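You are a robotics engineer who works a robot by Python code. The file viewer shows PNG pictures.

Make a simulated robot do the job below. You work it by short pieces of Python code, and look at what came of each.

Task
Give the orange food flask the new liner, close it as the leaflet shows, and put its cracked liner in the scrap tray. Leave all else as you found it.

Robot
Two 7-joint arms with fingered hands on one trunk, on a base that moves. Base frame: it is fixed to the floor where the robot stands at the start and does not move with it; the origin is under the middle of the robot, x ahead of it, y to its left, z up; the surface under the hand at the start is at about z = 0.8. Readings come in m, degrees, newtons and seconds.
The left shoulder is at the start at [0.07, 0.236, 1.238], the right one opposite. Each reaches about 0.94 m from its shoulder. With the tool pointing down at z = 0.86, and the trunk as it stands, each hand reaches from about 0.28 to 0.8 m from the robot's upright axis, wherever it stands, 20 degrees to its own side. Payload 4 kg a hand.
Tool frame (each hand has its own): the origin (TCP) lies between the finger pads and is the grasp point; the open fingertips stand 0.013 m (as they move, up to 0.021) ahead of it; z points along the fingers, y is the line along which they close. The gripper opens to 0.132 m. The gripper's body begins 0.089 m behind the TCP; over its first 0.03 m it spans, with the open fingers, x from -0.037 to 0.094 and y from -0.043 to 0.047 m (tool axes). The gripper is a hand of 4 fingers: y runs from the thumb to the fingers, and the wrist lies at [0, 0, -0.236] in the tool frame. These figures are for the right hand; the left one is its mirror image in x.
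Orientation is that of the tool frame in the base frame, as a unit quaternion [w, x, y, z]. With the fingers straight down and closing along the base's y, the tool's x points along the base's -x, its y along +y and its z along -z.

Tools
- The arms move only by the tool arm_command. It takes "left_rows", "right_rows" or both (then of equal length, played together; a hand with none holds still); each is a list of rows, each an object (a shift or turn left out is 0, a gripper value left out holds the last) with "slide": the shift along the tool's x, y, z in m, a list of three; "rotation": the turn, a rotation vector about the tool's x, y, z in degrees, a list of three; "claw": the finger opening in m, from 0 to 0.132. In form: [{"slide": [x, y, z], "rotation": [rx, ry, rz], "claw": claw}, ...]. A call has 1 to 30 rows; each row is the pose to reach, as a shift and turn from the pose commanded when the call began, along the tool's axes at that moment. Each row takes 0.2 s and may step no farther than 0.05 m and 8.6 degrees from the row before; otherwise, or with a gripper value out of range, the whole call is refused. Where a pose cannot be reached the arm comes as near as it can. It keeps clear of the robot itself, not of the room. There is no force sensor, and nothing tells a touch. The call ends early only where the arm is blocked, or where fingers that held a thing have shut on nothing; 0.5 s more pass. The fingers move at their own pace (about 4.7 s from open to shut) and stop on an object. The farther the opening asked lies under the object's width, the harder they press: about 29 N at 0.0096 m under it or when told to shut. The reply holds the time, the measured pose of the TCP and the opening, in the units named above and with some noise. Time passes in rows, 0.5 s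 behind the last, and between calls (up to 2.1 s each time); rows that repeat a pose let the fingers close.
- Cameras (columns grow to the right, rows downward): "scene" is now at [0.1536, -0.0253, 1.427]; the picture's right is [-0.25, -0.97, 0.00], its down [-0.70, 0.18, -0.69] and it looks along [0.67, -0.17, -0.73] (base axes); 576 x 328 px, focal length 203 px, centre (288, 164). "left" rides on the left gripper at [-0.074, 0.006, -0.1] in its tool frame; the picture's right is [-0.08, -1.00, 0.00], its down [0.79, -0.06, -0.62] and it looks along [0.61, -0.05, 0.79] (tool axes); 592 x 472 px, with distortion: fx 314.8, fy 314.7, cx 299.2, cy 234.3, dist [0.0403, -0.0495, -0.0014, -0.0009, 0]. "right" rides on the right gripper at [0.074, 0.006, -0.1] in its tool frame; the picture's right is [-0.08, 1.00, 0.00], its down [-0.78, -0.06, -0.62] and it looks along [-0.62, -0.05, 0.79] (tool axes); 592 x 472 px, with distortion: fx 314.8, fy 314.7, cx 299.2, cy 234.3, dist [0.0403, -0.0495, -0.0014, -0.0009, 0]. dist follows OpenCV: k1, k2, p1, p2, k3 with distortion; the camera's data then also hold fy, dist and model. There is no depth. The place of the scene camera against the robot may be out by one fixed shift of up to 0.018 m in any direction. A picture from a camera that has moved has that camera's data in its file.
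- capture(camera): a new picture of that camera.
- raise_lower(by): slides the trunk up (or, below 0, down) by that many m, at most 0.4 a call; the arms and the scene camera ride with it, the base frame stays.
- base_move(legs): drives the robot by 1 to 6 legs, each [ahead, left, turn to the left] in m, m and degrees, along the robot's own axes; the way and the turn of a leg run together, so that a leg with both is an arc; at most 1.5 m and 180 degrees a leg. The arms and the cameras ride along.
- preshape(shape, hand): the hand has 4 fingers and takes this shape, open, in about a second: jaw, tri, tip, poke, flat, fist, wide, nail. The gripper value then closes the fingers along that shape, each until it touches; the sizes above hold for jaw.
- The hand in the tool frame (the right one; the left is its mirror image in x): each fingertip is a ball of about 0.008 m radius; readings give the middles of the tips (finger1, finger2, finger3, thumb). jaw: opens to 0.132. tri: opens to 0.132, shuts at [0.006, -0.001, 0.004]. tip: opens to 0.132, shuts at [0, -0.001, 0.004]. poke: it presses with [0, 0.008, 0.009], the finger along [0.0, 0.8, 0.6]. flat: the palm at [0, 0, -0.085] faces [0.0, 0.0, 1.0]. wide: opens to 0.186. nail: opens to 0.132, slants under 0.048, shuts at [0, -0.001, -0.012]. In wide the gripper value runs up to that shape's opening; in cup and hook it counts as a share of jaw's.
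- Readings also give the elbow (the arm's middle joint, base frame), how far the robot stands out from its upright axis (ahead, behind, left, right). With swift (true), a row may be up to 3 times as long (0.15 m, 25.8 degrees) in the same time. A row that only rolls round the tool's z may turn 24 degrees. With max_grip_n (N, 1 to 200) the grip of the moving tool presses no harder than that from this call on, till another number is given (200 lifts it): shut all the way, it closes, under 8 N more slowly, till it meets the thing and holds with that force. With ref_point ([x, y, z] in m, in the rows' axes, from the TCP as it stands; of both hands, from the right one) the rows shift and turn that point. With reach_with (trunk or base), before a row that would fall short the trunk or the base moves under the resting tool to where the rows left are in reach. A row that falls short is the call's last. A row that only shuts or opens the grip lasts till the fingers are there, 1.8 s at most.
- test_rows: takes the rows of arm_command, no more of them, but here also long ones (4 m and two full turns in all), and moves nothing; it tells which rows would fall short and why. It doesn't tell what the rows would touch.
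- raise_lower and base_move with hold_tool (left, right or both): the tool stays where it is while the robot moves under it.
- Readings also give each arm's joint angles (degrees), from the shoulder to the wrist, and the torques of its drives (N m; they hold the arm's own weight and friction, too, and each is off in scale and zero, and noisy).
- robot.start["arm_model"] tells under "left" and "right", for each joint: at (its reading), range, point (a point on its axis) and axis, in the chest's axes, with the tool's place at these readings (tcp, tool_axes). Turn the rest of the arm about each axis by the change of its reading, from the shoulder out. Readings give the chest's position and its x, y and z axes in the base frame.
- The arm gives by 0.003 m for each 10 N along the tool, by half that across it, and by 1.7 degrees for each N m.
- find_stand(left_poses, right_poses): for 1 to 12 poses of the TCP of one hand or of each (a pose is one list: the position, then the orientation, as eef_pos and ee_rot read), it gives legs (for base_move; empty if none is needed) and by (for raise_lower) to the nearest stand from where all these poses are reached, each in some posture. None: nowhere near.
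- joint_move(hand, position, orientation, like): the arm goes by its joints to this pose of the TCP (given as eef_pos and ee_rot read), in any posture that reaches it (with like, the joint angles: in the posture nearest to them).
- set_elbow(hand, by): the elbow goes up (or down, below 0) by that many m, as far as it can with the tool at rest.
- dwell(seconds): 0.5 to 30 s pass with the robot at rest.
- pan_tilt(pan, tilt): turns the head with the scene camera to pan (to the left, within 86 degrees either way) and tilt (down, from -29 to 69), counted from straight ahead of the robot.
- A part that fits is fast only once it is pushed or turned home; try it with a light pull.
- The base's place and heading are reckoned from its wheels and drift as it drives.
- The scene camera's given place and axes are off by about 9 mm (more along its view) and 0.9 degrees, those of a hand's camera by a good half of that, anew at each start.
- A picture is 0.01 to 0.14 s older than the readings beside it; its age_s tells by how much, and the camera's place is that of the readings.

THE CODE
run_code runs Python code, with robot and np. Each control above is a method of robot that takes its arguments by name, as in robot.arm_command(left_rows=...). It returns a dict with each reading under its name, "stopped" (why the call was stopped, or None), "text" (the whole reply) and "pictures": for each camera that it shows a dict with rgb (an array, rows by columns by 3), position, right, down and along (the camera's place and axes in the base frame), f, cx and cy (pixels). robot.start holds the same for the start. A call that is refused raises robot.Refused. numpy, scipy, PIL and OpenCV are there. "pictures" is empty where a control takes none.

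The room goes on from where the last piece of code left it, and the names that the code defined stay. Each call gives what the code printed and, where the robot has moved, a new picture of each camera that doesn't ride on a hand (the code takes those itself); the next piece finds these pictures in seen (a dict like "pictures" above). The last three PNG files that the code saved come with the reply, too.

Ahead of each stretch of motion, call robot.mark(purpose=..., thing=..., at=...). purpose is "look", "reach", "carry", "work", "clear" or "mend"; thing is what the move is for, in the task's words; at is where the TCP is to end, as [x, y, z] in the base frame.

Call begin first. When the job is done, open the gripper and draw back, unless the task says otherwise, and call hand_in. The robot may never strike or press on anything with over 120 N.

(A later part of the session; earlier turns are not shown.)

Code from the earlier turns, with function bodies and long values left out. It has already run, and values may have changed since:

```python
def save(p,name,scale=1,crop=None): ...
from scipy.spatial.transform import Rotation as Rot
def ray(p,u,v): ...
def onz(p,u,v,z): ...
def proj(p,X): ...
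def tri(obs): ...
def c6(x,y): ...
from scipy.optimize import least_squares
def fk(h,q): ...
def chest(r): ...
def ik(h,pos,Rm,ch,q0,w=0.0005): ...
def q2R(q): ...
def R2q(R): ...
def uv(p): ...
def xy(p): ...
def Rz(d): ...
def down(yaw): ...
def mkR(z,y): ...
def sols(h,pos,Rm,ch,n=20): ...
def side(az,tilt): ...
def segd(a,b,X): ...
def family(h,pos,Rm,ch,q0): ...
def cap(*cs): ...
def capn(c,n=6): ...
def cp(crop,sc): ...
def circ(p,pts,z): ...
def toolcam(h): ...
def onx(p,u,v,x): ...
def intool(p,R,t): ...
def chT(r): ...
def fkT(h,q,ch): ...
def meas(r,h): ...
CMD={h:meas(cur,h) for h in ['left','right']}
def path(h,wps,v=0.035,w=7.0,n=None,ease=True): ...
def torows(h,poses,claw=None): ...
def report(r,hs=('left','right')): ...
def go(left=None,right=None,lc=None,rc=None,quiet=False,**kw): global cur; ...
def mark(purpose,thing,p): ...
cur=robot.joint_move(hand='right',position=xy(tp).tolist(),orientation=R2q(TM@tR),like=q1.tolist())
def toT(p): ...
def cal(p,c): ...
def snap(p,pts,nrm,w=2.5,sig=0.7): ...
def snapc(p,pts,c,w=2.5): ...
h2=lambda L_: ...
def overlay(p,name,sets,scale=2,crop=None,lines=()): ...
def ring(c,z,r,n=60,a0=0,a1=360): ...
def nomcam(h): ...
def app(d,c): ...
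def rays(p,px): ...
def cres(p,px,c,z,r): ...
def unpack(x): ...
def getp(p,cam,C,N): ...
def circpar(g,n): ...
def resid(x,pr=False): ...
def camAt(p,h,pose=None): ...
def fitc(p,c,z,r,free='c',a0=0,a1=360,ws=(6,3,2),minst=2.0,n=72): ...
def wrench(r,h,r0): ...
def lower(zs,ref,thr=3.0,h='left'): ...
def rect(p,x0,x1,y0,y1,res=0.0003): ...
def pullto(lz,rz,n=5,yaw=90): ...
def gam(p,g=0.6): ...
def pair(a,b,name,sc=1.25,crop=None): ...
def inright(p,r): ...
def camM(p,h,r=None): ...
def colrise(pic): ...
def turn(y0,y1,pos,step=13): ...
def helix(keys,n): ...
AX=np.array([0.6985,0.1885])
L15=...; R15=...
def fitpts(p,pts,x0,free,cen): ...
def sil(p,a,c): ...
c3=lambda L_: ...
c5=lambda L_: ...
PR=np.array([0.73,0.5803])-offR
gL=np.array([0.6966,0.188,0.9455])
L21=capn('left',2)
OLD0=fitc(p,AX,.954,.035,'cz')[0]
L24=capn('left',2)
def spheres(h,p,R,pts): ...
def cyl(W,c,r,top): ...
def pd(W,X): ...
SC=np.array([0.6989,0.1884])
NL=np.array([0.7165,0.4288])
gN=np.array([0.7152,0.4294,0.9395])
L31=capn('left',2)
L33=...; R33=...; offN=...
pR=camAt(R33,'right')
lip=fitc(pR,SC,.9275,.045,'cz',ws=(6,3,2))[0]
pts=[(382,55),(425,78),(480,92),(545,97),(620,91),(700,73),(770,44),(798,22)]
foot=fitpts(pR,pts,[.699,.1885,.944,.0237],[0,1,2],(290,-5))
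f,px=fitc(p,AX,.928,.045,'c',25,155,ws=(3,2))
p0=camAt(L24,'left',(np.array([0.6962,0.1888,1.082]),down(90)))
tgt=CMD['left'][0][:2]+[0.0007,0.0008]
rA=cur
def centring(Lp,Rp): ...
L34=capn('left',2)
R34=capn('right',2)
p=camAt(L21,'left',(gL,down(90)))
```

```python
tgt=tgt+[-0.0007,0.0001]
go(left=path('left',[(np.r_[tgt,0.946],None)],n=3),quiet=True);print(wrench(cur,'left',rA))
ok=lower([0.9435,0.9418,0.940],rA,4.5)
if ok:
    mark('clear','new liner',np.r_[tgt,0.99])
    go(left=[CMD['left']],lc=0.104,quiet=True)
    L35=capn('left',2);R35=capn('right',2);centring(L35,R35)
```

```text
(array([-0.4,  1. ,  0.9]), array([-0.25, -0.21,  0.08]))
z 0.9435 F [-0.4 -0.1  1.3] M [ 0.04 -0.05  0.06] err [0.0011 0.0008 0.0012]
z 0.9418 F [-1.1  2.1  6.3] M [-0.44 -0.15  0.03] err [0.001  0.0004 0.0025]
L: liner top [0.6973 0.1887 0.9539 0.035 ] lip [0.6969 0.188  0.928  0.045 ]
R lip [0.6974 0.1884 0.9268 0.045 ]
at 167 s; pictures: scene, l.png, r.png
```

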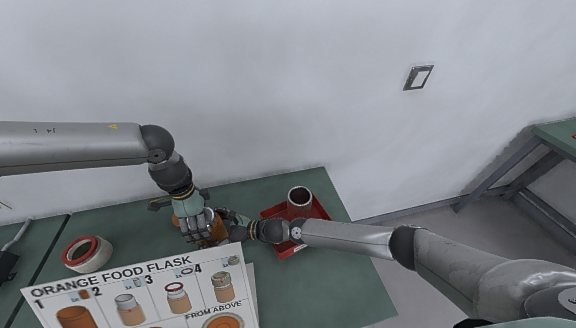

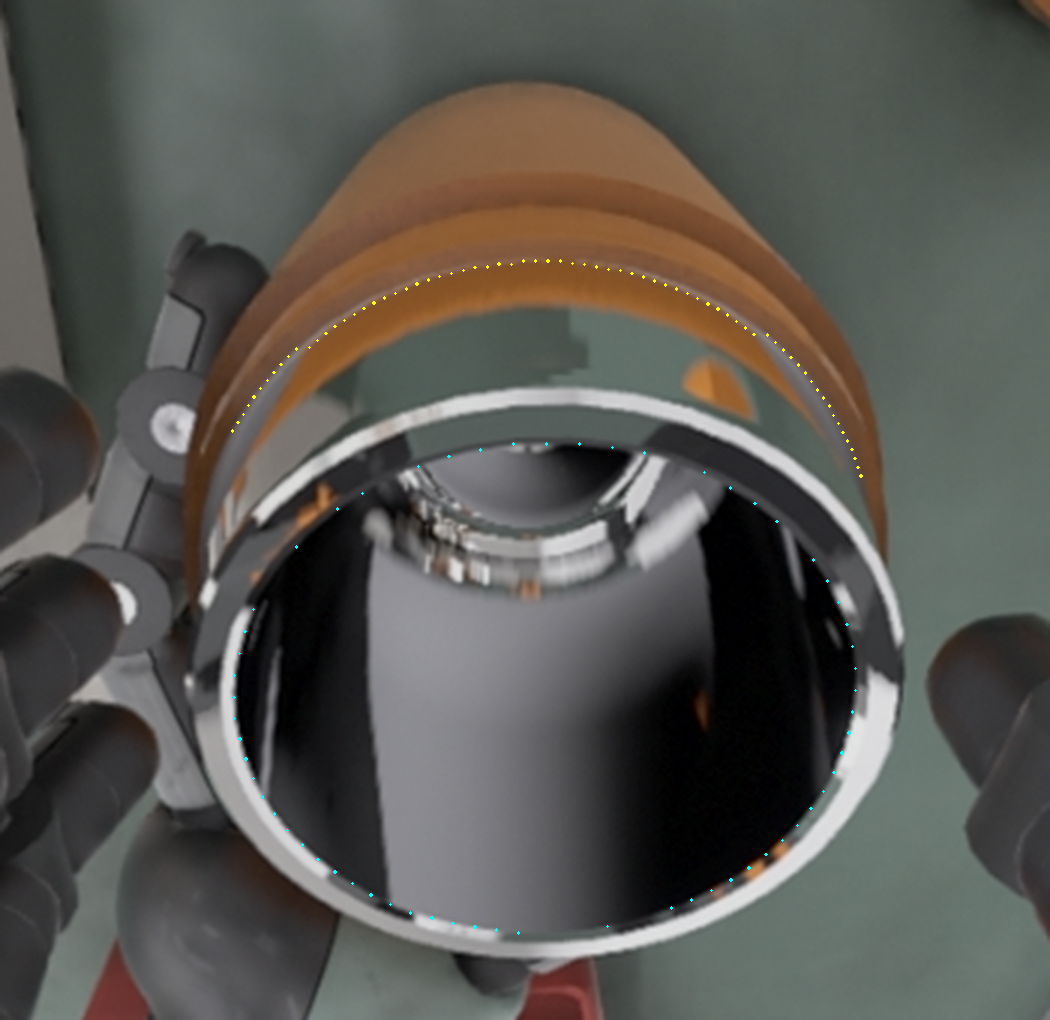

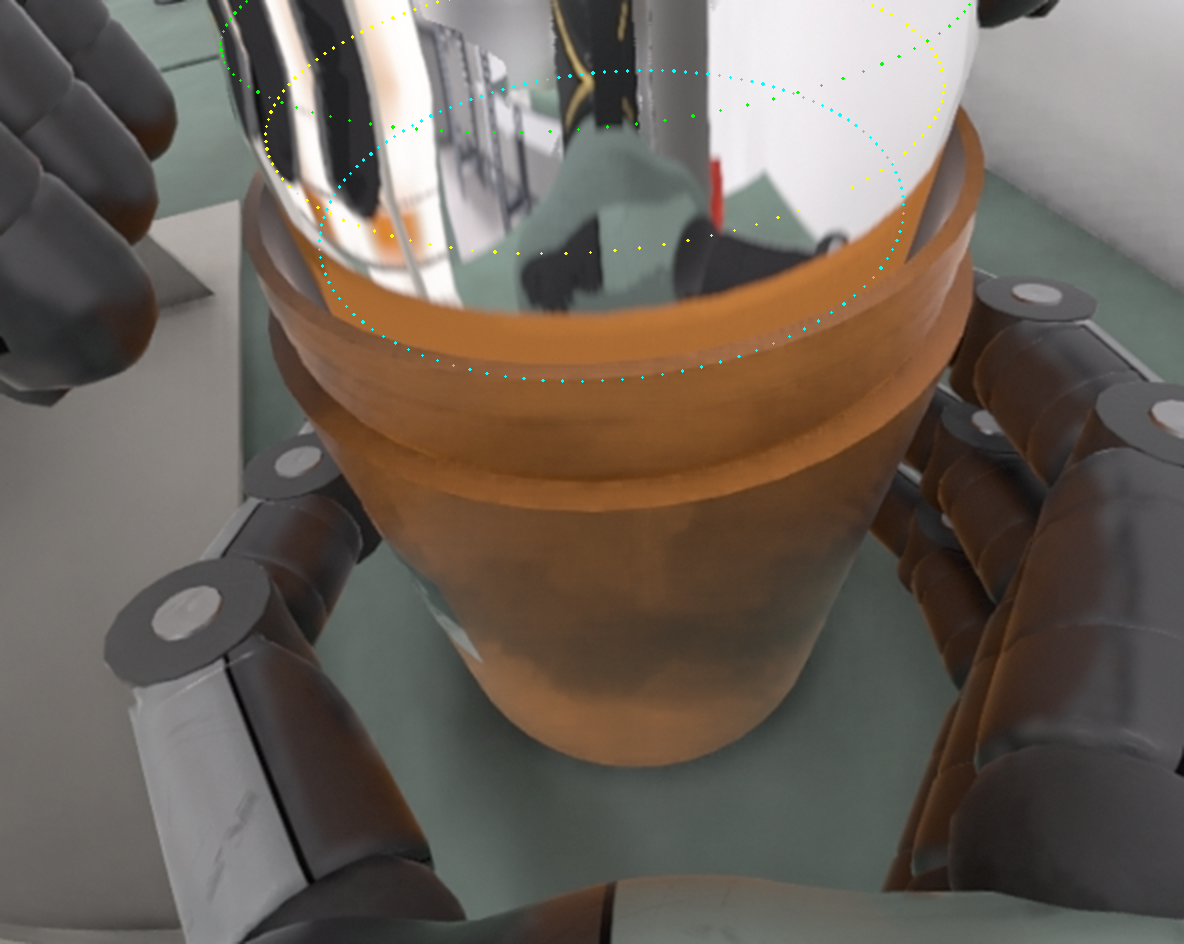

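```python
LC=np.array([0.6973,0.1885])
mark('reach','red sealing ring',np.r_[PR,0.868])
go(left=path('left',[(np.r_[tgt,0.98],None),([0.70,0.225,1.0],None),([0.72,0.46,0.985],None),([0.728,0.57,0.93],None),(np.r_[0.729,0.5807,0.90],None)]),lc=0.108)
L36=capn('left',2);p=camAt(L36,'left');f,px=fitc(p,[.7297,.5805],.8687,.0449,'cz',ws=(4,2));print(f,len(px),fitc(p,[.7297,.5805],.8687,.0449,'c',ws=(4,2))[0])
overlay(gam(p,.8),'l.png',[px],2)
```

```text
t 171.1 stopped None chest [0.1856, -0.0316, 1.3333]
left pos [0.7303 0.5827 0.8983] err [ 0.0013  0.002  -0.0017] rot err [-0.07 -0.09  0.17] open 0.1069
   q [92.2, 56.2, -121.9, 61.2, -63.4, 15.1, -81.9] tau [19.82, -0.43, 7.41, -1.78, 0.03, -0.09, -0.01] 
   tips [[-0.0234, 0.0624, 0.0043], [0.0, 0.0616, 0.0049], [0.0235, 0.0624, 0.0041], [-0.0001, -0.0642, 0.0032]]
[0.7288 0.5809 0.8689 0.0449] 66 [0.7289 0.5808 0.8687 0.0449]
at 171 s; pictures: scene, l.png
```

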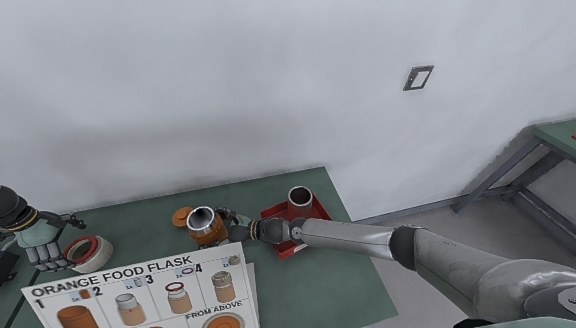

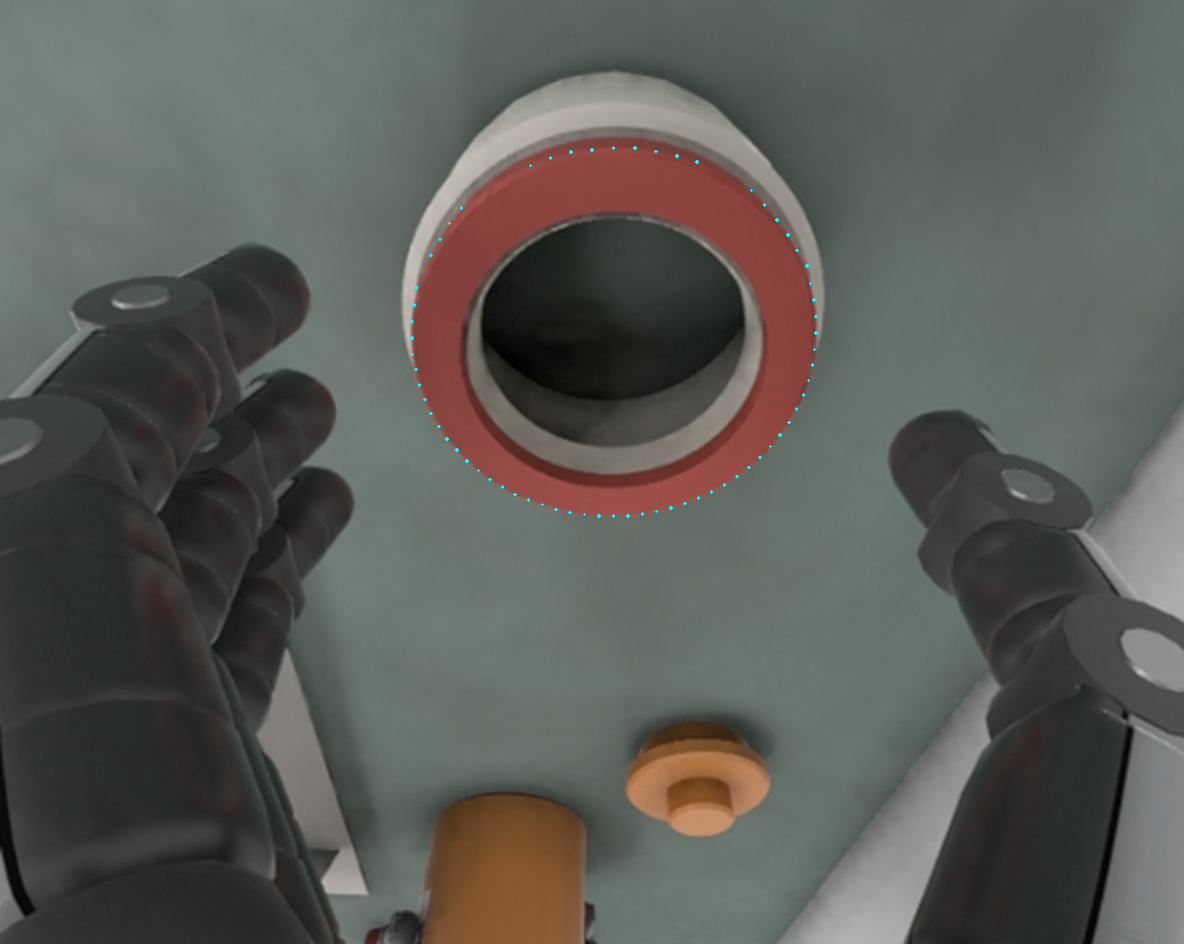

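```python
def fitpose(p,c,circles,ws=(5,3,2)):
    """c: centre xyz; circles: (dz,r,a0,a1). returns centre, tilt rotvec (deg)"""
    x=np.r_[c,0,0.]
    def camx(x): return intool(p,Rot.from_rotvec([x[3],x[4],0]).as_matrix(),x[:3])
    for w in ws:
        q=camx(x);D=[]
        for dz,r,a0,a1 in circles:
            A=proj(q,ring([0,0],dz,r,60,a0,a1));B=proj(q,ring([0,0],dz,r,60,a0+.5,a1+.5))-A
            px,st=snap(p,A,np.c_[-B[:,1],B[:,0]],w);D.append(px[st>1.5])
        s=least_squares(lambda x:np.concatenate([cres(camx(x),px,np.zeros(2),c_[0],c_[1]) for px,c_ in zip(D,circles)]),x,loss='cauchy',f_scale=.6,x_scale=[1e-3]*3+[.02]*2);x=s.x
    return x[:3],np.degrees(x[3:]).round(1),float(np.mean(np.abs(s.fun)<1).round(2)),[proj(camx(x),ring([0,0],dz,r,60,a0,a1)) for dz,r,a0,a1 in circles]
RC=[(0,.0344,0,360),(0,.0449,195,345)]
gR=np.array([0.728,0.581,0.8685])
mark('reach','red sealing ring',gR)
go(left=path('left',[(gR,None)],n=5),lc=0.101);rA=cur
L37=capn('left',2);print(fitpose(camAt(L37,'left'),[.729,.5808,.8687],RC)[:3])
go(left=[CMD['left']],lc=0.0,max_grip_n=12)
L37=capn('left',2);f=fitpose(camAt(L37,'left'),[.729,.5808,.8687],RC);print(f[:3],wrench(cur,'left',rA))
if 0.072<cur['left_opening']<0.083:
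    offR=f[0]-gR; over=np.r_[LC-offR[:2],0.975]
    mark('carry','red sealing ring (onto the new liner)',np.r_[over[:2],0.959])
    go(left=path('left',[(gR+[0,0,0.03],None),([0.725,0.55,0.95],None),([0.71,0.36,0.998],None),(over+[0,0.03,0.018],None),(over,None)]));rA=cur
    L38=capn('left',3);p=camAt(L38,'left');f=fitpose(p,over+offR,RC);print(f[:3])
    g,px=fitc(p,LC,.954,.035,'c',215,325,ws=(4,2));print('liner',g,len(px))
    b,px2=fitc(p,[.697,.188],.928,.045,'c',50,130,ws=(3,2));print('lip',b)
    overlay(gam(p,.8),'l.png',f[3]+[px,px2],3,(130,0,480,340))
```

```text
t 172.6 stopped None chest [0.1856, -0.0316, 1.3333]
left pos [0.7276 0.5824 0.8661] err [-0.0004  0.0014 -0.0024] rot err [-0.07 -0.09  0.17] open 0.1001
   q [87.7, 54.6, -121.7, 58.4, -59.7, 15.6, -81.7] tau [20.22, 1.14, 7.44, -1.88, -0.02, -0.07, 0.02] 
   tips [[-0.0237, 0.0576, 0.0047], [-0.0002, 0.0579, 0.0046], [0.0234, 0.0579, 0.0047], [-0.0002, -0.0596, 0.0032]]
(array([0.729 , 0.579 , 0.8685]), array([ 0.6, -0.7]), 0.87)
t 174.9 stopped None chest [0.1856, -0.0315, 1.3333]
left pos [0.7286 0.5819 0.8661] err [ 0.0006  0.0009 -0.0024] rot err [-0.07 -0.09  0.17] open 0.0757
   q [87.6, 54.6, -121.7, 58.3, -59.6, 15.6, -81.7] tau [19.23, 0.93, 6.75, -2.15, 0.02, -0.03, -0.04] 
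   tips [[-0.0232, 0.0419, 0.0048], [0.0002, 0.0488, 0.0061], [0.0232, 0.0422, 0.0051], [0.0001, -0.0529, 0.0032]]
(array([0.7297, 0.579 , 0.8695]), array([ 0.2, -0.6]), 0.86) (array([-0.6, -0.6,  2.4]), array([ 0.15, -0.16,  0.06]))
t 178.9 stopped None chest [0.1857, -0.0331, 1.3329]
left pos [0.6957 0.1926 0.9746] err [ 0.0001  0.0021 -0.0004] rot err [ 0.02 -0.16  0.17] open 0.0757
   q [101.6, 32.6, -114.4, 103.7, -70.1, 5.0, -20.2] tau [21.36, -0.42, 9.27, -0.42, -0.03, -0.02, -0.05] 
   tips [[-0.0232, 0.0419, 0.0048], [0.0002, 0.0488, 0.0061], [0.0232, 0.0422, 0.0051], [0.0001, -0.0529, 0.0032]]
(array([0.6978, 0.1891, 0.9762]), array([-0.1,  0.2]), 0.89)
liner [0.6984 0.1873 0.954  0.035 ] 53
lip [0.6978 0.1877 0.928  0.045 ]
at 179 s; pictures: scene, l.png
```

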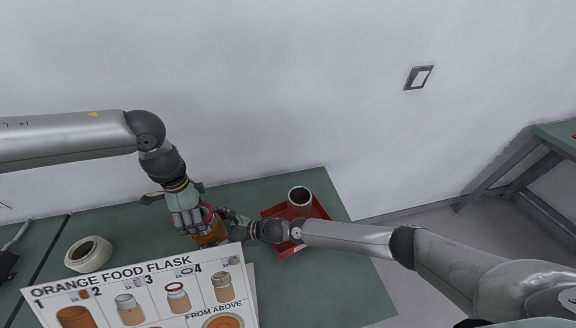

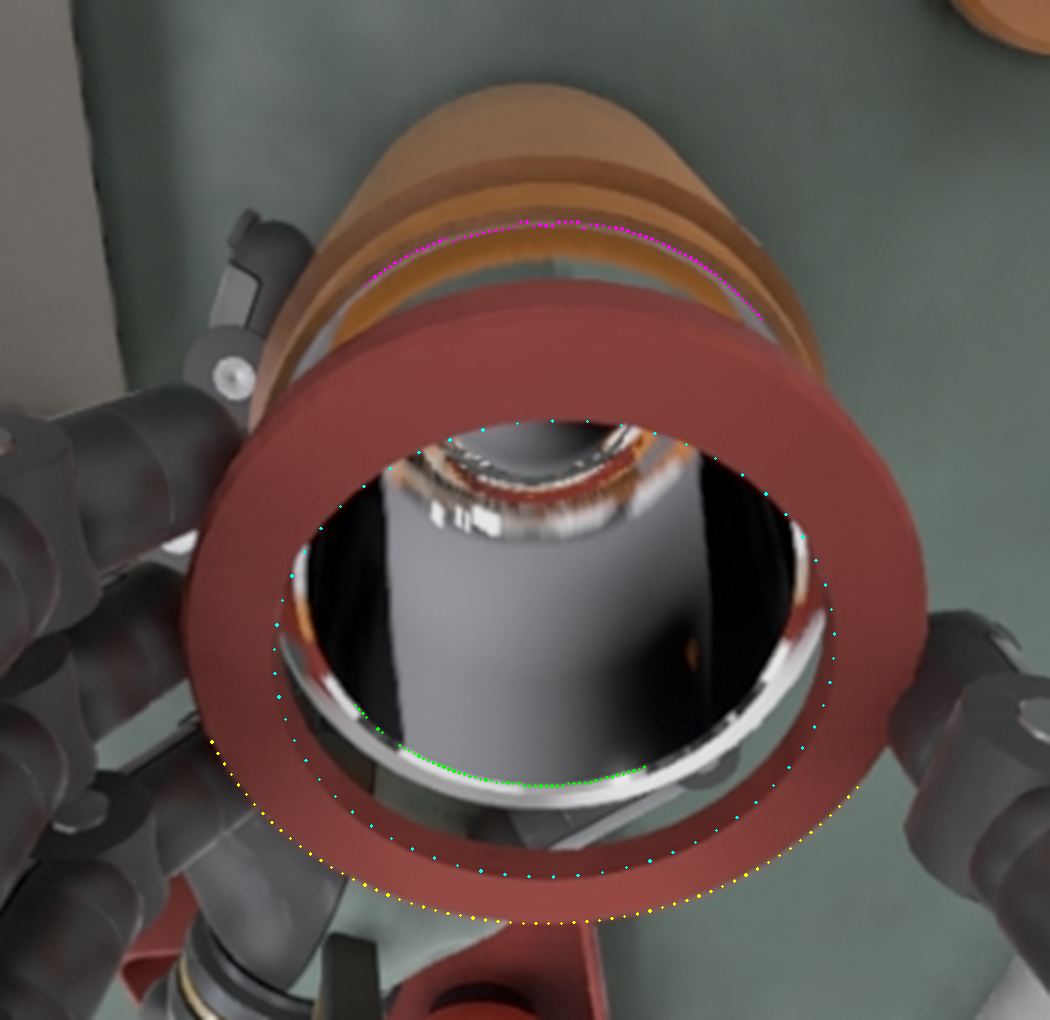

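```python
tgt=CMD['left'][0][:2]+[0.0005,-0.0011]
mark('carry','red sealing ring (onto the new liner)',np.r_[tgt,0.958])
go(left=path('left',[(np.r_[tgt,0.968],None),(np.r_[tgt,0.9605],None)],n=5),quiet=True);F=wrench(cur,'left',rA);print(F)
if F[0][2]<4: ok=lower([0.958,0.9562],rA,4.0)
L39=capn('left',3);p=camAt(L39,'left');f=fitpose(p,CMD['left'][0]+offR,RC);print(f[:3])
b,px2=fitc(p,[.697,.188],.928,.045,'c',50,130,ws=(3,2));print('lip',b)
overlay(gam(p,.8),'l.png',f[3]+[px2],3,(130,0,480,340))
R39=capn('right',2);pR=camAt(R39,'right');g,px=fitc(pR,[.6975,.1885],.9505,.045,'cz',215,275,ws=(10,4,2));print('ring bottom',g,len(px))
pair(gam(R15,.8),gam(R39,.8),'r.png')
```

```text
(array([-0.6, -1. ,  0.9]), array([ 0.33, -0.11,  0.02]))
z 0.958 F [-1.2  0.9  1. ] M [-0.25 -0.22 -0.05] err [-0.     -0.0007  0.0001]
z 0.9562 F [-2.1 -1.5  3.1] M [ 0.33 -0.35 -0.01] err [ 0.0008 -0.0004  0.0008]
(array([0.6982, 0.1882, 0.958 ]), array([0.2, 0.2]), 0.94)
lip [0.697  0.1887 0.928  0.045 ]
ring bottom [0.6988 0.1915 0.9491 0.045 ] 72
at 181 s; pictures: scene, l.png, r.png
```

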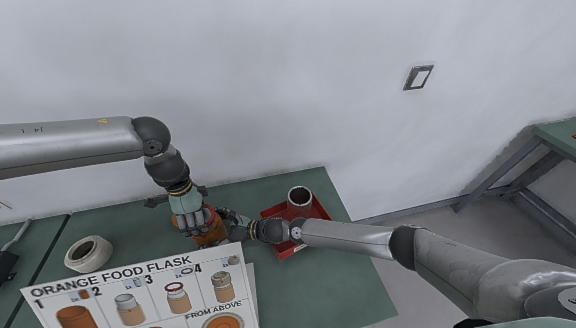

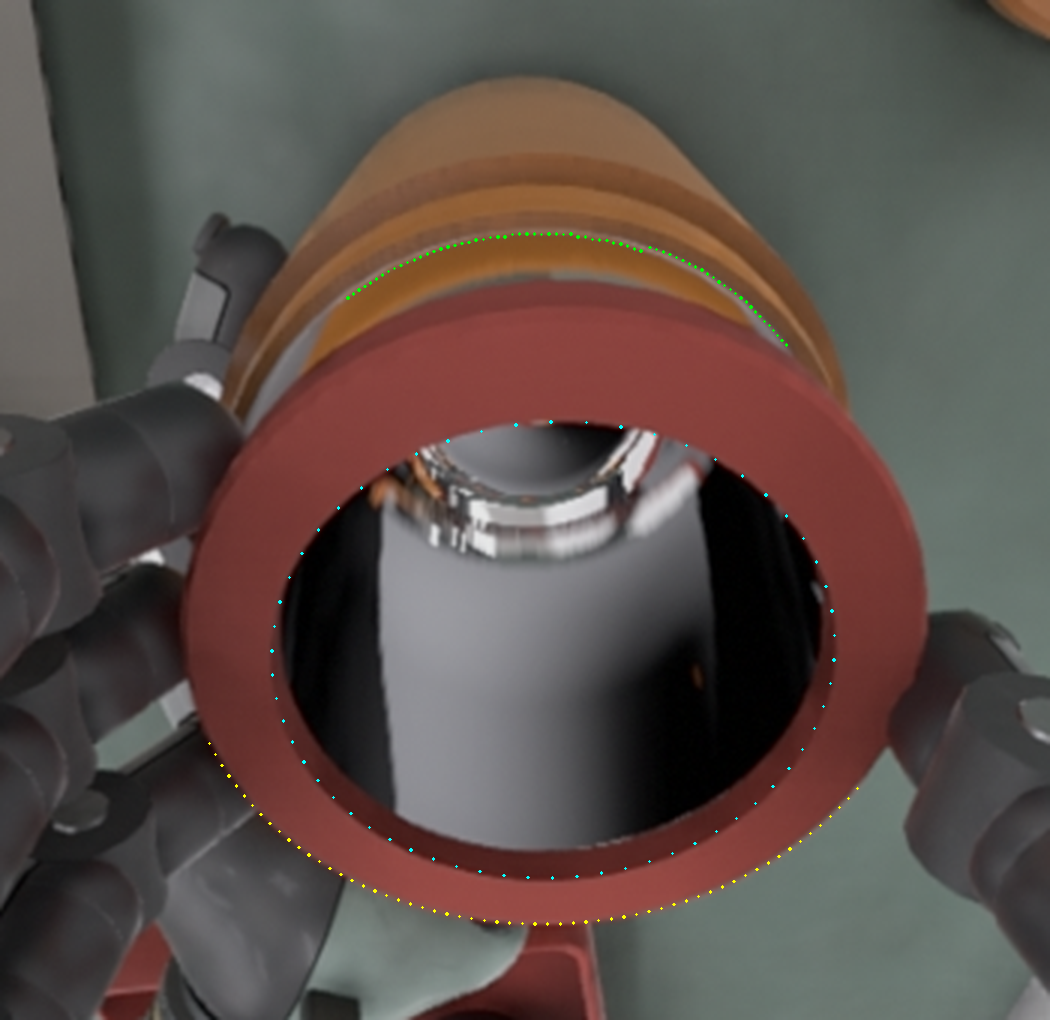

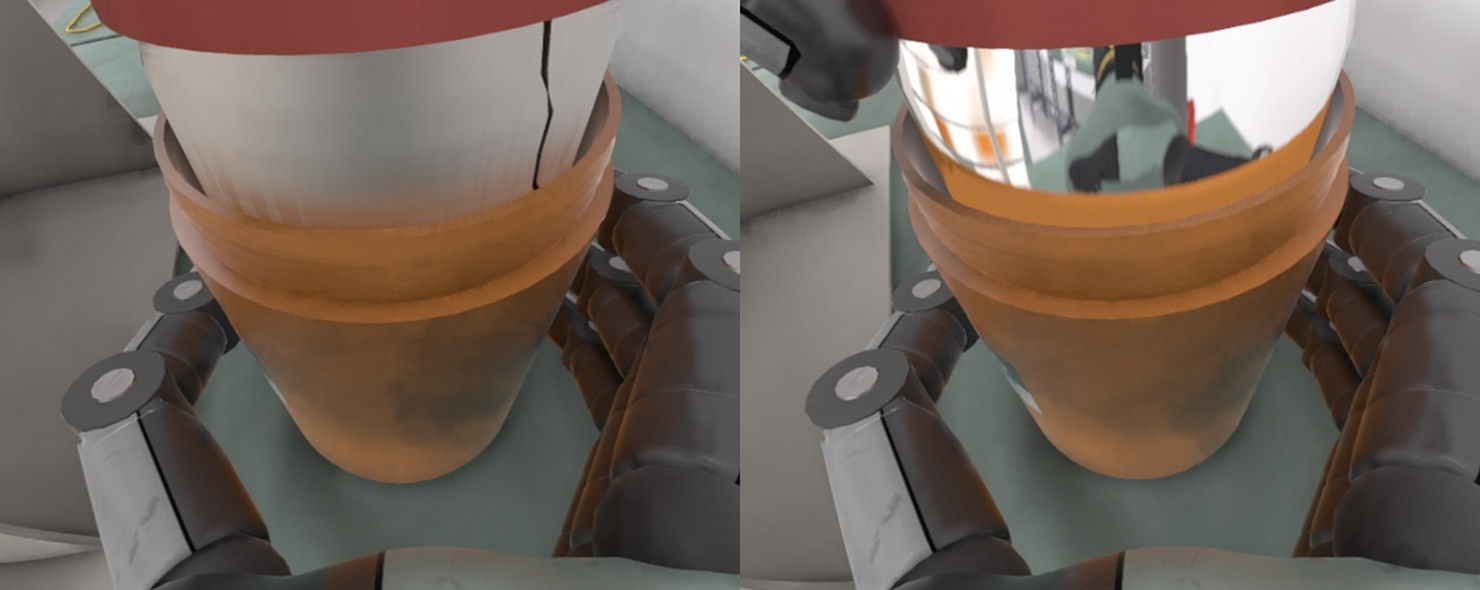

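```python
mark('work','red sealing ring (press lightly home)',np.r_[tgt,0.955])
lower([0.9547],rA,4.0)
mark('clear','red sealing ring',np.r_[tgt,0.99])
go(left=[CMD['left']],lc=0.108,quiet=True)
L40=capn('left',3);p=camAt(L40,'left');f=fitpose(p,np.r_[LC,0.959],RC);print(f[:3])
b,px2=fitc(p,[.697,.188],.928,.045,'c',50,130,ws=(3,2));print('lip',b)
overlay(gam(p,.8),'l.png',f[3]+[px2],3,(130,0,480,340))
R40=capn('right',2);pair(gam(R15,.8),gam(R40,.8),'r.png')
p=camAt(L15,'left',(np.r_[AX,0.995],down(90)));print('old',fitpose(p,np.r_[AX,0.96],RC)[:3],fitc(p,[.698,.188],.928,.045,'c',50,130,ws=(3,2))[0])
```

```text
z 0.9547 F [-1.8 -1.2  5.2] M [ 0.3  -0.27  0.12] err [ 0.0009 -0.0005  0.0019]
(array([0.6979, 0.1881, 0.9594]), array([0.3, 0.3]), 0.98)
lip [0.6969 0.1885 0.928  0.045 ]
old (array([0.6983, 0.1881, 0.9599]), array([0.5, 0.5]), 0.97) [0.6981 0.1885 0.928  0.045 ]
at 184 s; pictures: scene, l.png, r.png
```

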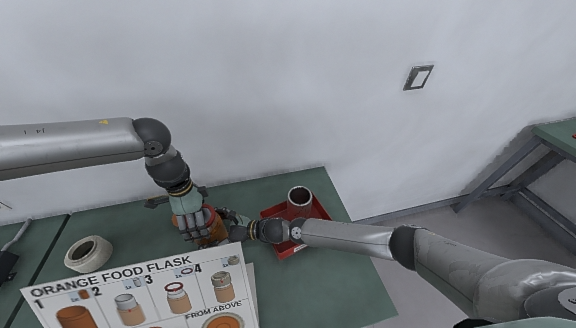

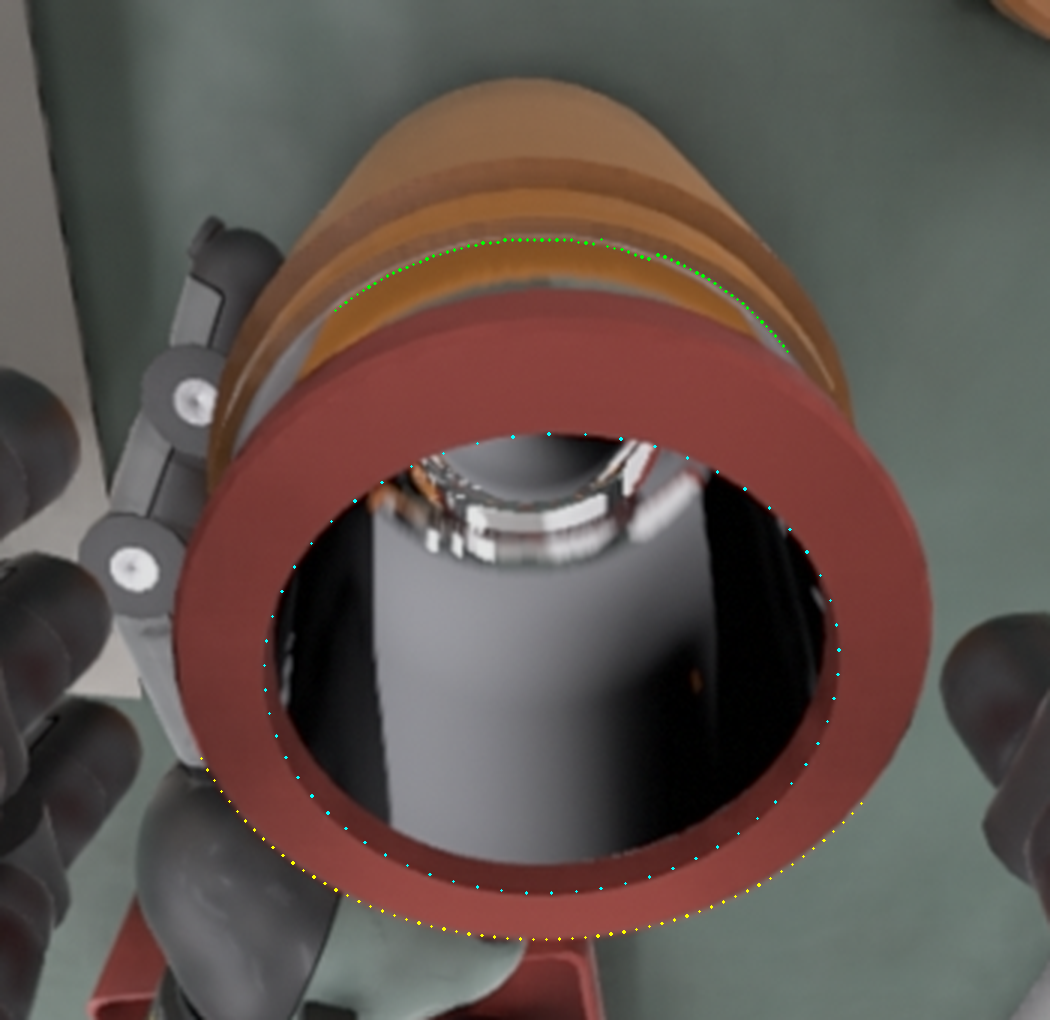

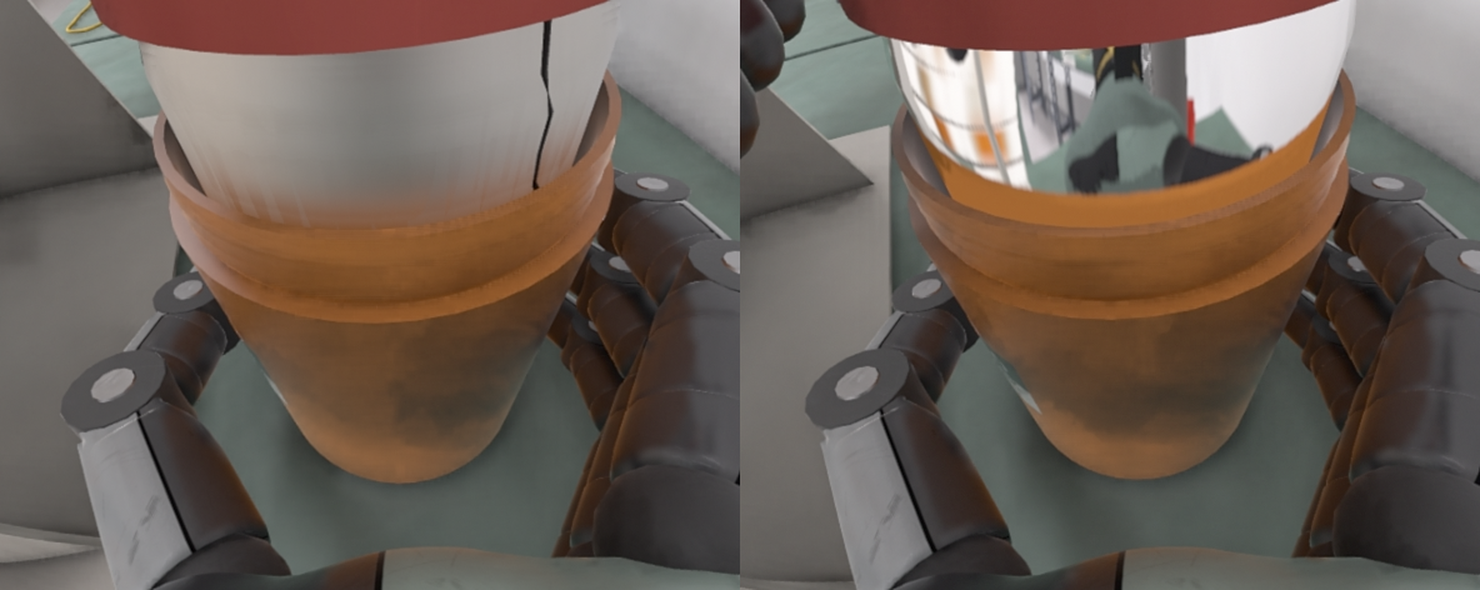

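```python
PC=np.array([0.7297,0.5803])
mark('reach','collar of the flask',np.r_[PC,0.835])
pl_=path('left',[(np.r_[tgt,0.985],None),([0.70,0.225,1.005],down(98)),([0.72,0.46,0.99],down(150)),([0.729,0.57,0.935],down(176)),(np.r_[PC,0.895],down(180))],w=6.5)
go(left=pl_,lc=0.124)
CC=[(0,.0333,0,360),(-.0145,.0514,0,360)]
L41=capn('left',2);p=camAt(L41,'left');f=fitpose(p,np.r_[PC,0.8657],CC,ws=(4,3,2));print(f[:3],fitc(p,PC,.8657,.0333,'cz',ws=(4,2))[0])
overlay(gam(p,.8),'l.png',f[3],2)
```

```text
t 187.9 stopped None chest [0.1855, -0.0323, 1.3342]
left pos [0.7305 0.5826 0.8939] err [ 0.0008  0.0023 -0.0011] rot err [0.21 0.15 0.2 ] open 0.124
   q [91.2, 55.6, -121.4, 60.1, -63.3, 15.0, 7.8] tau [19.54, 0.05, 7.2, -1.96, -0.03, 0.22, -0.06] 
   tips [[-0.0229, 0.0698, 0.0044], [0.0, 0.0697, 0.005], [0.0227, 0.0701, 0.0067], [-0.0004, -0.0719, 0.0041]]
(array([0.7298, 0.5787, 0.8657]), array([-0.4, -0.5]), 0.92) [0.7296 0.5787 0.8659 0.0333]
at 188 s; pictures: scene, l.png
```

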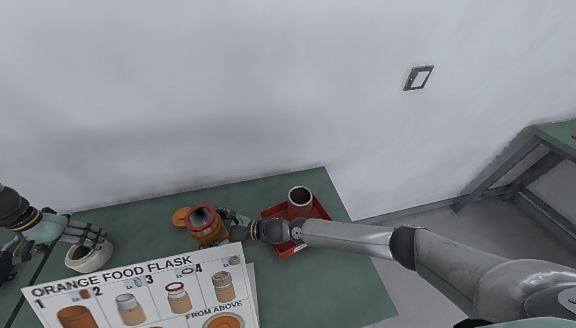

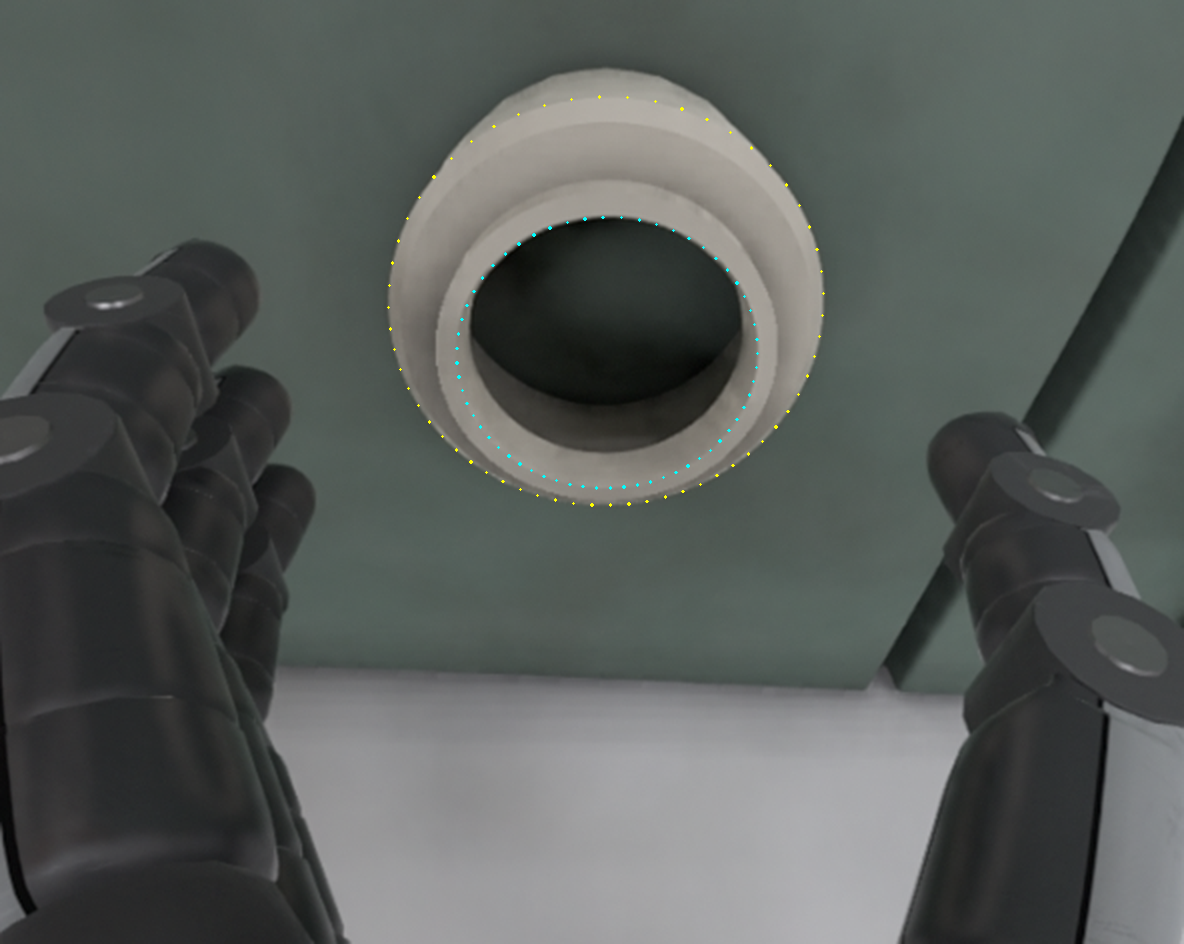

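```python
gC=np.array([0.7297,0.5785,0.8355])
mark('reach','collar of the flask',gC)
go(left=path('left',[(gC,None)],n=6),lc=0.117);rA=cur
go(left=[CMD['left']],lc=0.0,max_grip_n=22)
L42=capn('left',2);CH=[(0,.0333,0,360),(0,.0377,0,360)]
f=fitpose(camAt(L42,'left'),gC+[0,0,.0305],CH+[(-.0145,.0514,120,240)],ws=(6,3,2));print(f[:3])
if 0.088<cur['left_opening']<0.098:
    offC=down(180).T@(f[0]-gC);print(offC)
    AX=np.array([0.6972,0.1883]);over=np.r_[AX-(down(268)@offC)[:2],1.004]
    mark('carry','collar of the flask (onto the shell)',np.r_[over[:2],0.956])
    go(left=path('left',[(gC+[0,0,0.05],None),([0.726,0.54,0.97],down(196)),([0.712,0.36,1.03],down(234)),(over+[0,0.03,0.024],down(263)),(over,down(268))],v=0.03,w=6));rA=cur
    L43=capn('left',3);p=camAt(L43,'left');f=fitpose(p,over+down(268)@offC,CH+[(-.0145,.0514,210,330)],ws=(6,3,2));print(f[:3])
    overlay(gam(p,.7),'l.png',f[3]+[proj(p,ring(AX,.928,.0472)),proj(p,ring(AX,.913,.051)),proj(p,ring([.6979,.1881],.9594,.0344))],3,(130,0,480,370))
    R43=capn('right',2);save(gam(R43,.8),'r.png',1.5)
```

```text
t 189.6 stopped None chest [0.1854, -0.0324, 1.3342]
left pos [0.7287 0.5801 0.834 ] err [-0.001   0.0016 -0.0015] rot err [-0.23 -0.03  0.09] open 0.1161
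   q [82.5, 52.2, -120.4, 54.3, -56.4, 16.2, 8.2] tau [20.16, 2.31, 6.61, -2.43, 0.01, 0.12, -0.08] 
   tips [[-0.0229, 0.0662, 0.0062], [0.0, 0.0654, 0.0053], [0.0231, 0.0654, 0.005], [0.0001, -0.0672, 0.0038]]
t 191.7 stopped None chest [0.1855, -0.0323, 1.3342]
left pos [0.7286 0.5804 0.8339] err [-0.0011  0.0019 -0.0016] rot err [-0.23 -0.03  0.09] open 0.0918
   q [82.4, 52.2, -120.4, 54.2, -56.4, 16.3, 8.1] tau [20.11, 1.98, 6.42, -2.1, -0.08, 0.11, -0.07] 
   tips [[-0.0231, 0.0512, 0.0046], [0.0002, 0.0567, 0.0048], [0.0221, 0.0519, 0.0061], [0.0002, -0.0589, 0.0029]]
(array([0.7296, 0.578 , 0.8663]), array([ 1.2, -2.4]), 0.65)
[-0.0001  0.0005 -0.0308]
t 196.4 stopped None chest [0.1848, -0.0324, 1.3347]
left pos [0.6981 0.19   1.0024] err [ 0.0013  0.0016 -0.0016] rot err [-0.21 -0.27  0.36] open 0.0918
   q [104.3, 32.7, -113.2, 104.3, -72.0, 7.5, 158.4] tau [21.9, -0.3, 9.41, -0.89, 0.11, -0.05, -0.09] 
   tips [[-0.0231, 0.0512, 0.0046], [-0.0003, 0.0563, 0.0045], [0.0221, 0.0519, 0.0061], [0.0002, -0.0589, 0.0029]]
(array([0.6966, 0.1899, 1.0351]), array([0.3, 1. ]), 0.88)
at 196 s; pictures: scene, l.png, r.png
```

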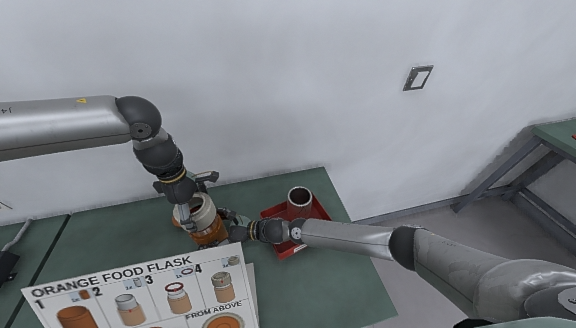

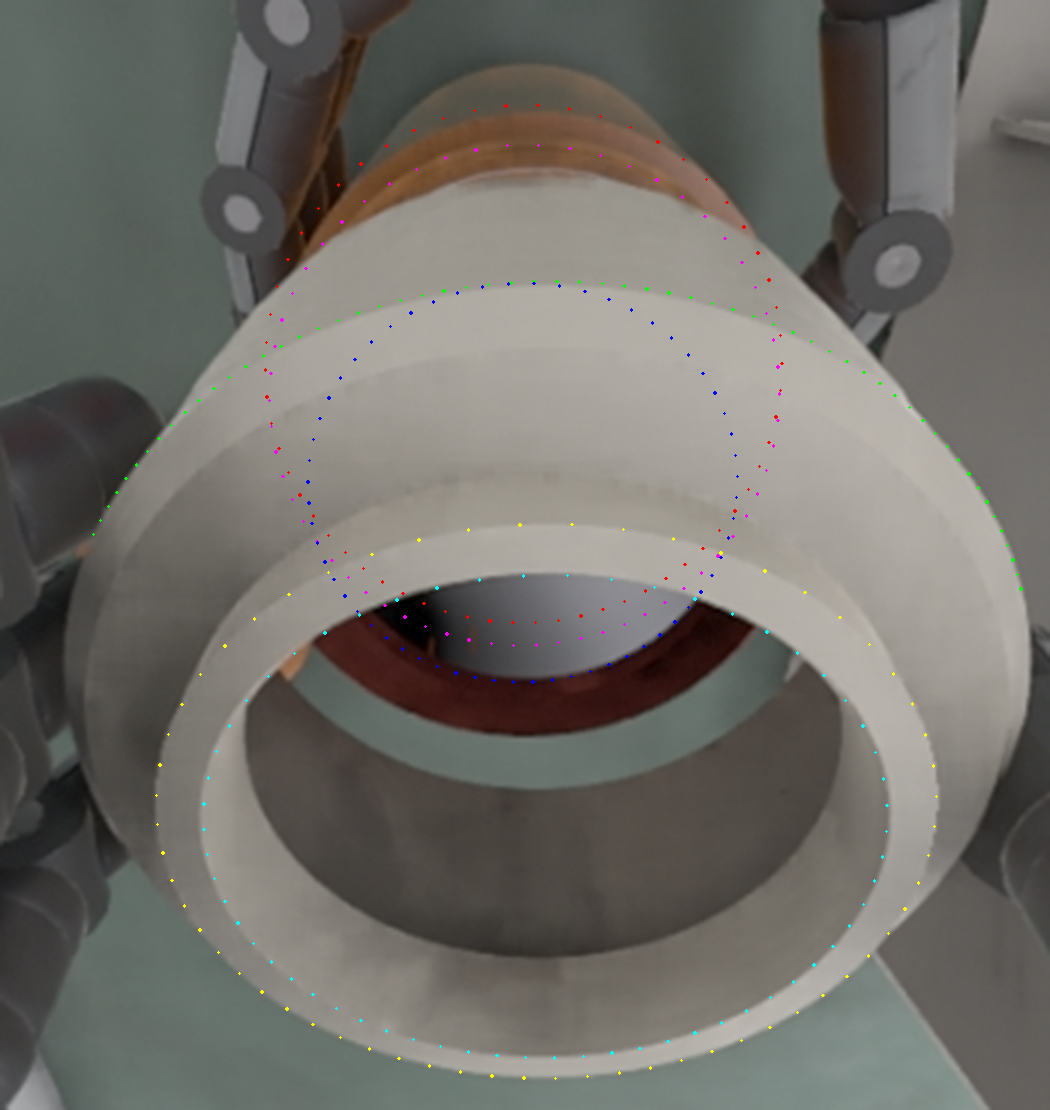

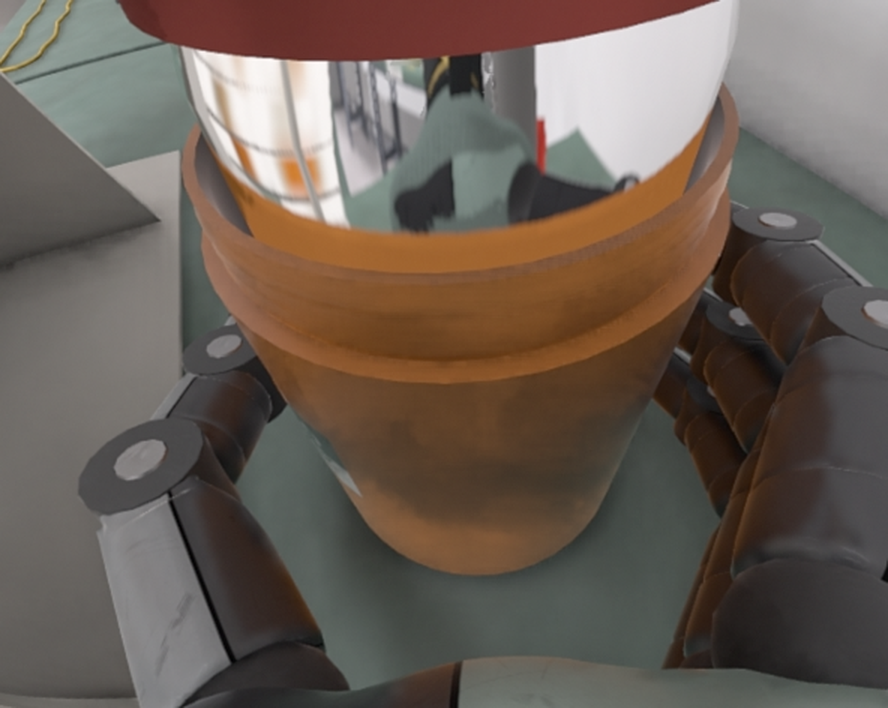

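```python
p=camAt(L43,'left');zb=1.0351-0.0655
print('collar bottom inner',fitpts(p,c3([(290,690),(340,735),(420,773),(540,789),(650,772),(740,728),(785,682)]),[.697,.189,zb,.0485],[0,1,3],(308,160)))
print('collar bottom outer',fitpts(p,c3([(320,250),(380,212),(460,183),(540,172),(620,180),(700,208),(750,238)]),[.697,.189,zb,.0514],[0,1],(308,160)))
print('ring',fitc(p,[.6979,.1881],.9594,.0449,'c',35,145,ws=(3,2))[0],fitc(p,[.6979,.1881],.9594,.0344,'c',45,135,ws=(3,2))[0])
print('shoulder',fitc(p,AX,.913,.051,'c',230,310,ws=(3,2))[0],'bottom',fitc(p,AX,.804,.0508,'c',230,310,ws=(3,2))[0])
print('neck',fitc(p,AX,1.035,.0333,'cz')[0])
```

```text
collar bottom inner (array([0.695 , 0.1906, 0.9696, 0.0491]), np.float64(0.3))
collar bottom outer (array([0.6955, 0.19  , 0.9696, 0.0514]), np.float64(1.2))
ring [0.6966 0.1907 0.9594 0.0449] [0.6966 0.1869 0.9594 0.0344]
shoulder [0.6953 0.1891 0.913  0.051 ] bottom [0.695  0.1894 0.804  0.0508]
neck [0.6965 0.1894 1.0355 0.0333]
at 196 s; pictures: none, as the robot has not moved
```

```python
tgt=CMD['left'][0][:2]+[0.0001,-0.0012]
mark('carry','collar of the flask (onto the shell)',np.r_[tgt,0.954])
go(left=path('left',[(np.r_[tgt,0.998],None),(np.r_[tgt,0.9665],None)],n=8));F=wrench(cur,'left',rA);print(F);rA=cur
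def colfit(Rp,z):
    pR=camAt(Rp,'right');im=np.array(Rp['rgb'],float);o=(im[...,0]-im[...,2])/(im.sum(2)+1);px=[]
    for x in range(165,450,8):
        c=o[:,x-1:x+2].mean(1);i=np.where(c>0.18)[0][0];px.append([x,i-1+(0.18-c[i-1])/(c[i]-c[i-1])])
    px=np.array(px);s=least_squares(lambda y:cres(pR,px,y[:2],y[2],.0511),[.6975,.1884,z],loss='cauchy',x_scale=1e-3)
    s2=least_squares(lambda y:cres(pR,px,np.array([y[0],.1884]),y[1],.0511),[.6975,z],loss='cauchy',x_scale=1e-3)
    return s.x,s2.x,px[17,1].round(1)
R44=capn('right',2);print(colfit(R44,.932))
L44=capn('left',2);p=camAt(L44,'left')
print('ring',fitc(p,[.697,.1885],.9594,.0344,'c',45,135,ws=(3,2))[0],'shoulder',fitc(p,AX,.913,.051,'c',230,310,ws=(3,2))[0],'neck',fitc(p,AX,.9975,.0333,'cz')[0])
pR=camAt(R44,'right');overlay(gam(pR,.8),'r.png',[proj(pR,ring([.6974,.1884],z,.0511,100)) for z in (.932,.945)],2);save(gam(L44,.7),'l.png',1.5)
```

```text
t 198.5 stopped None chest [0.1853, -0.0332, 1.3339]
left pos [0.6973 0.1884 0.967 ] err [0.0005 0.0012 0.0005] rot err [-0.23 -0.11  0.29] open 0.0918
   q [101.3, 31.6, -115.6, 102.8, -68.5, 4.8, 158.0] tau [21.33, -0.85, 9.6, -0.7, 0.03, -0.08, 0.03] 
   tips [[-0.0231, 0.0512, 0.0046], [-0.0003, 0.0563, 0.0045], [0.0221, 0.0519, 0.0061], [0.0002, -0.0589, 0.0029]]
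(array([0.6, 1.1, 0.6]), array([-0.35,  0.11, -0.12]))
(array([0.6951, 0.1838, 0.9374]), array([0.6961, 0.9331]), np.float64(177.9))
ring [0.6982 0.1905 0.9594 0.0344] shoulder [0.6969 0.1889 0.913  0.051 ] neck [0.6967 0.1881 0.9981 0.0333]
at 198 s; pictures: scene, r.png, l.png
```

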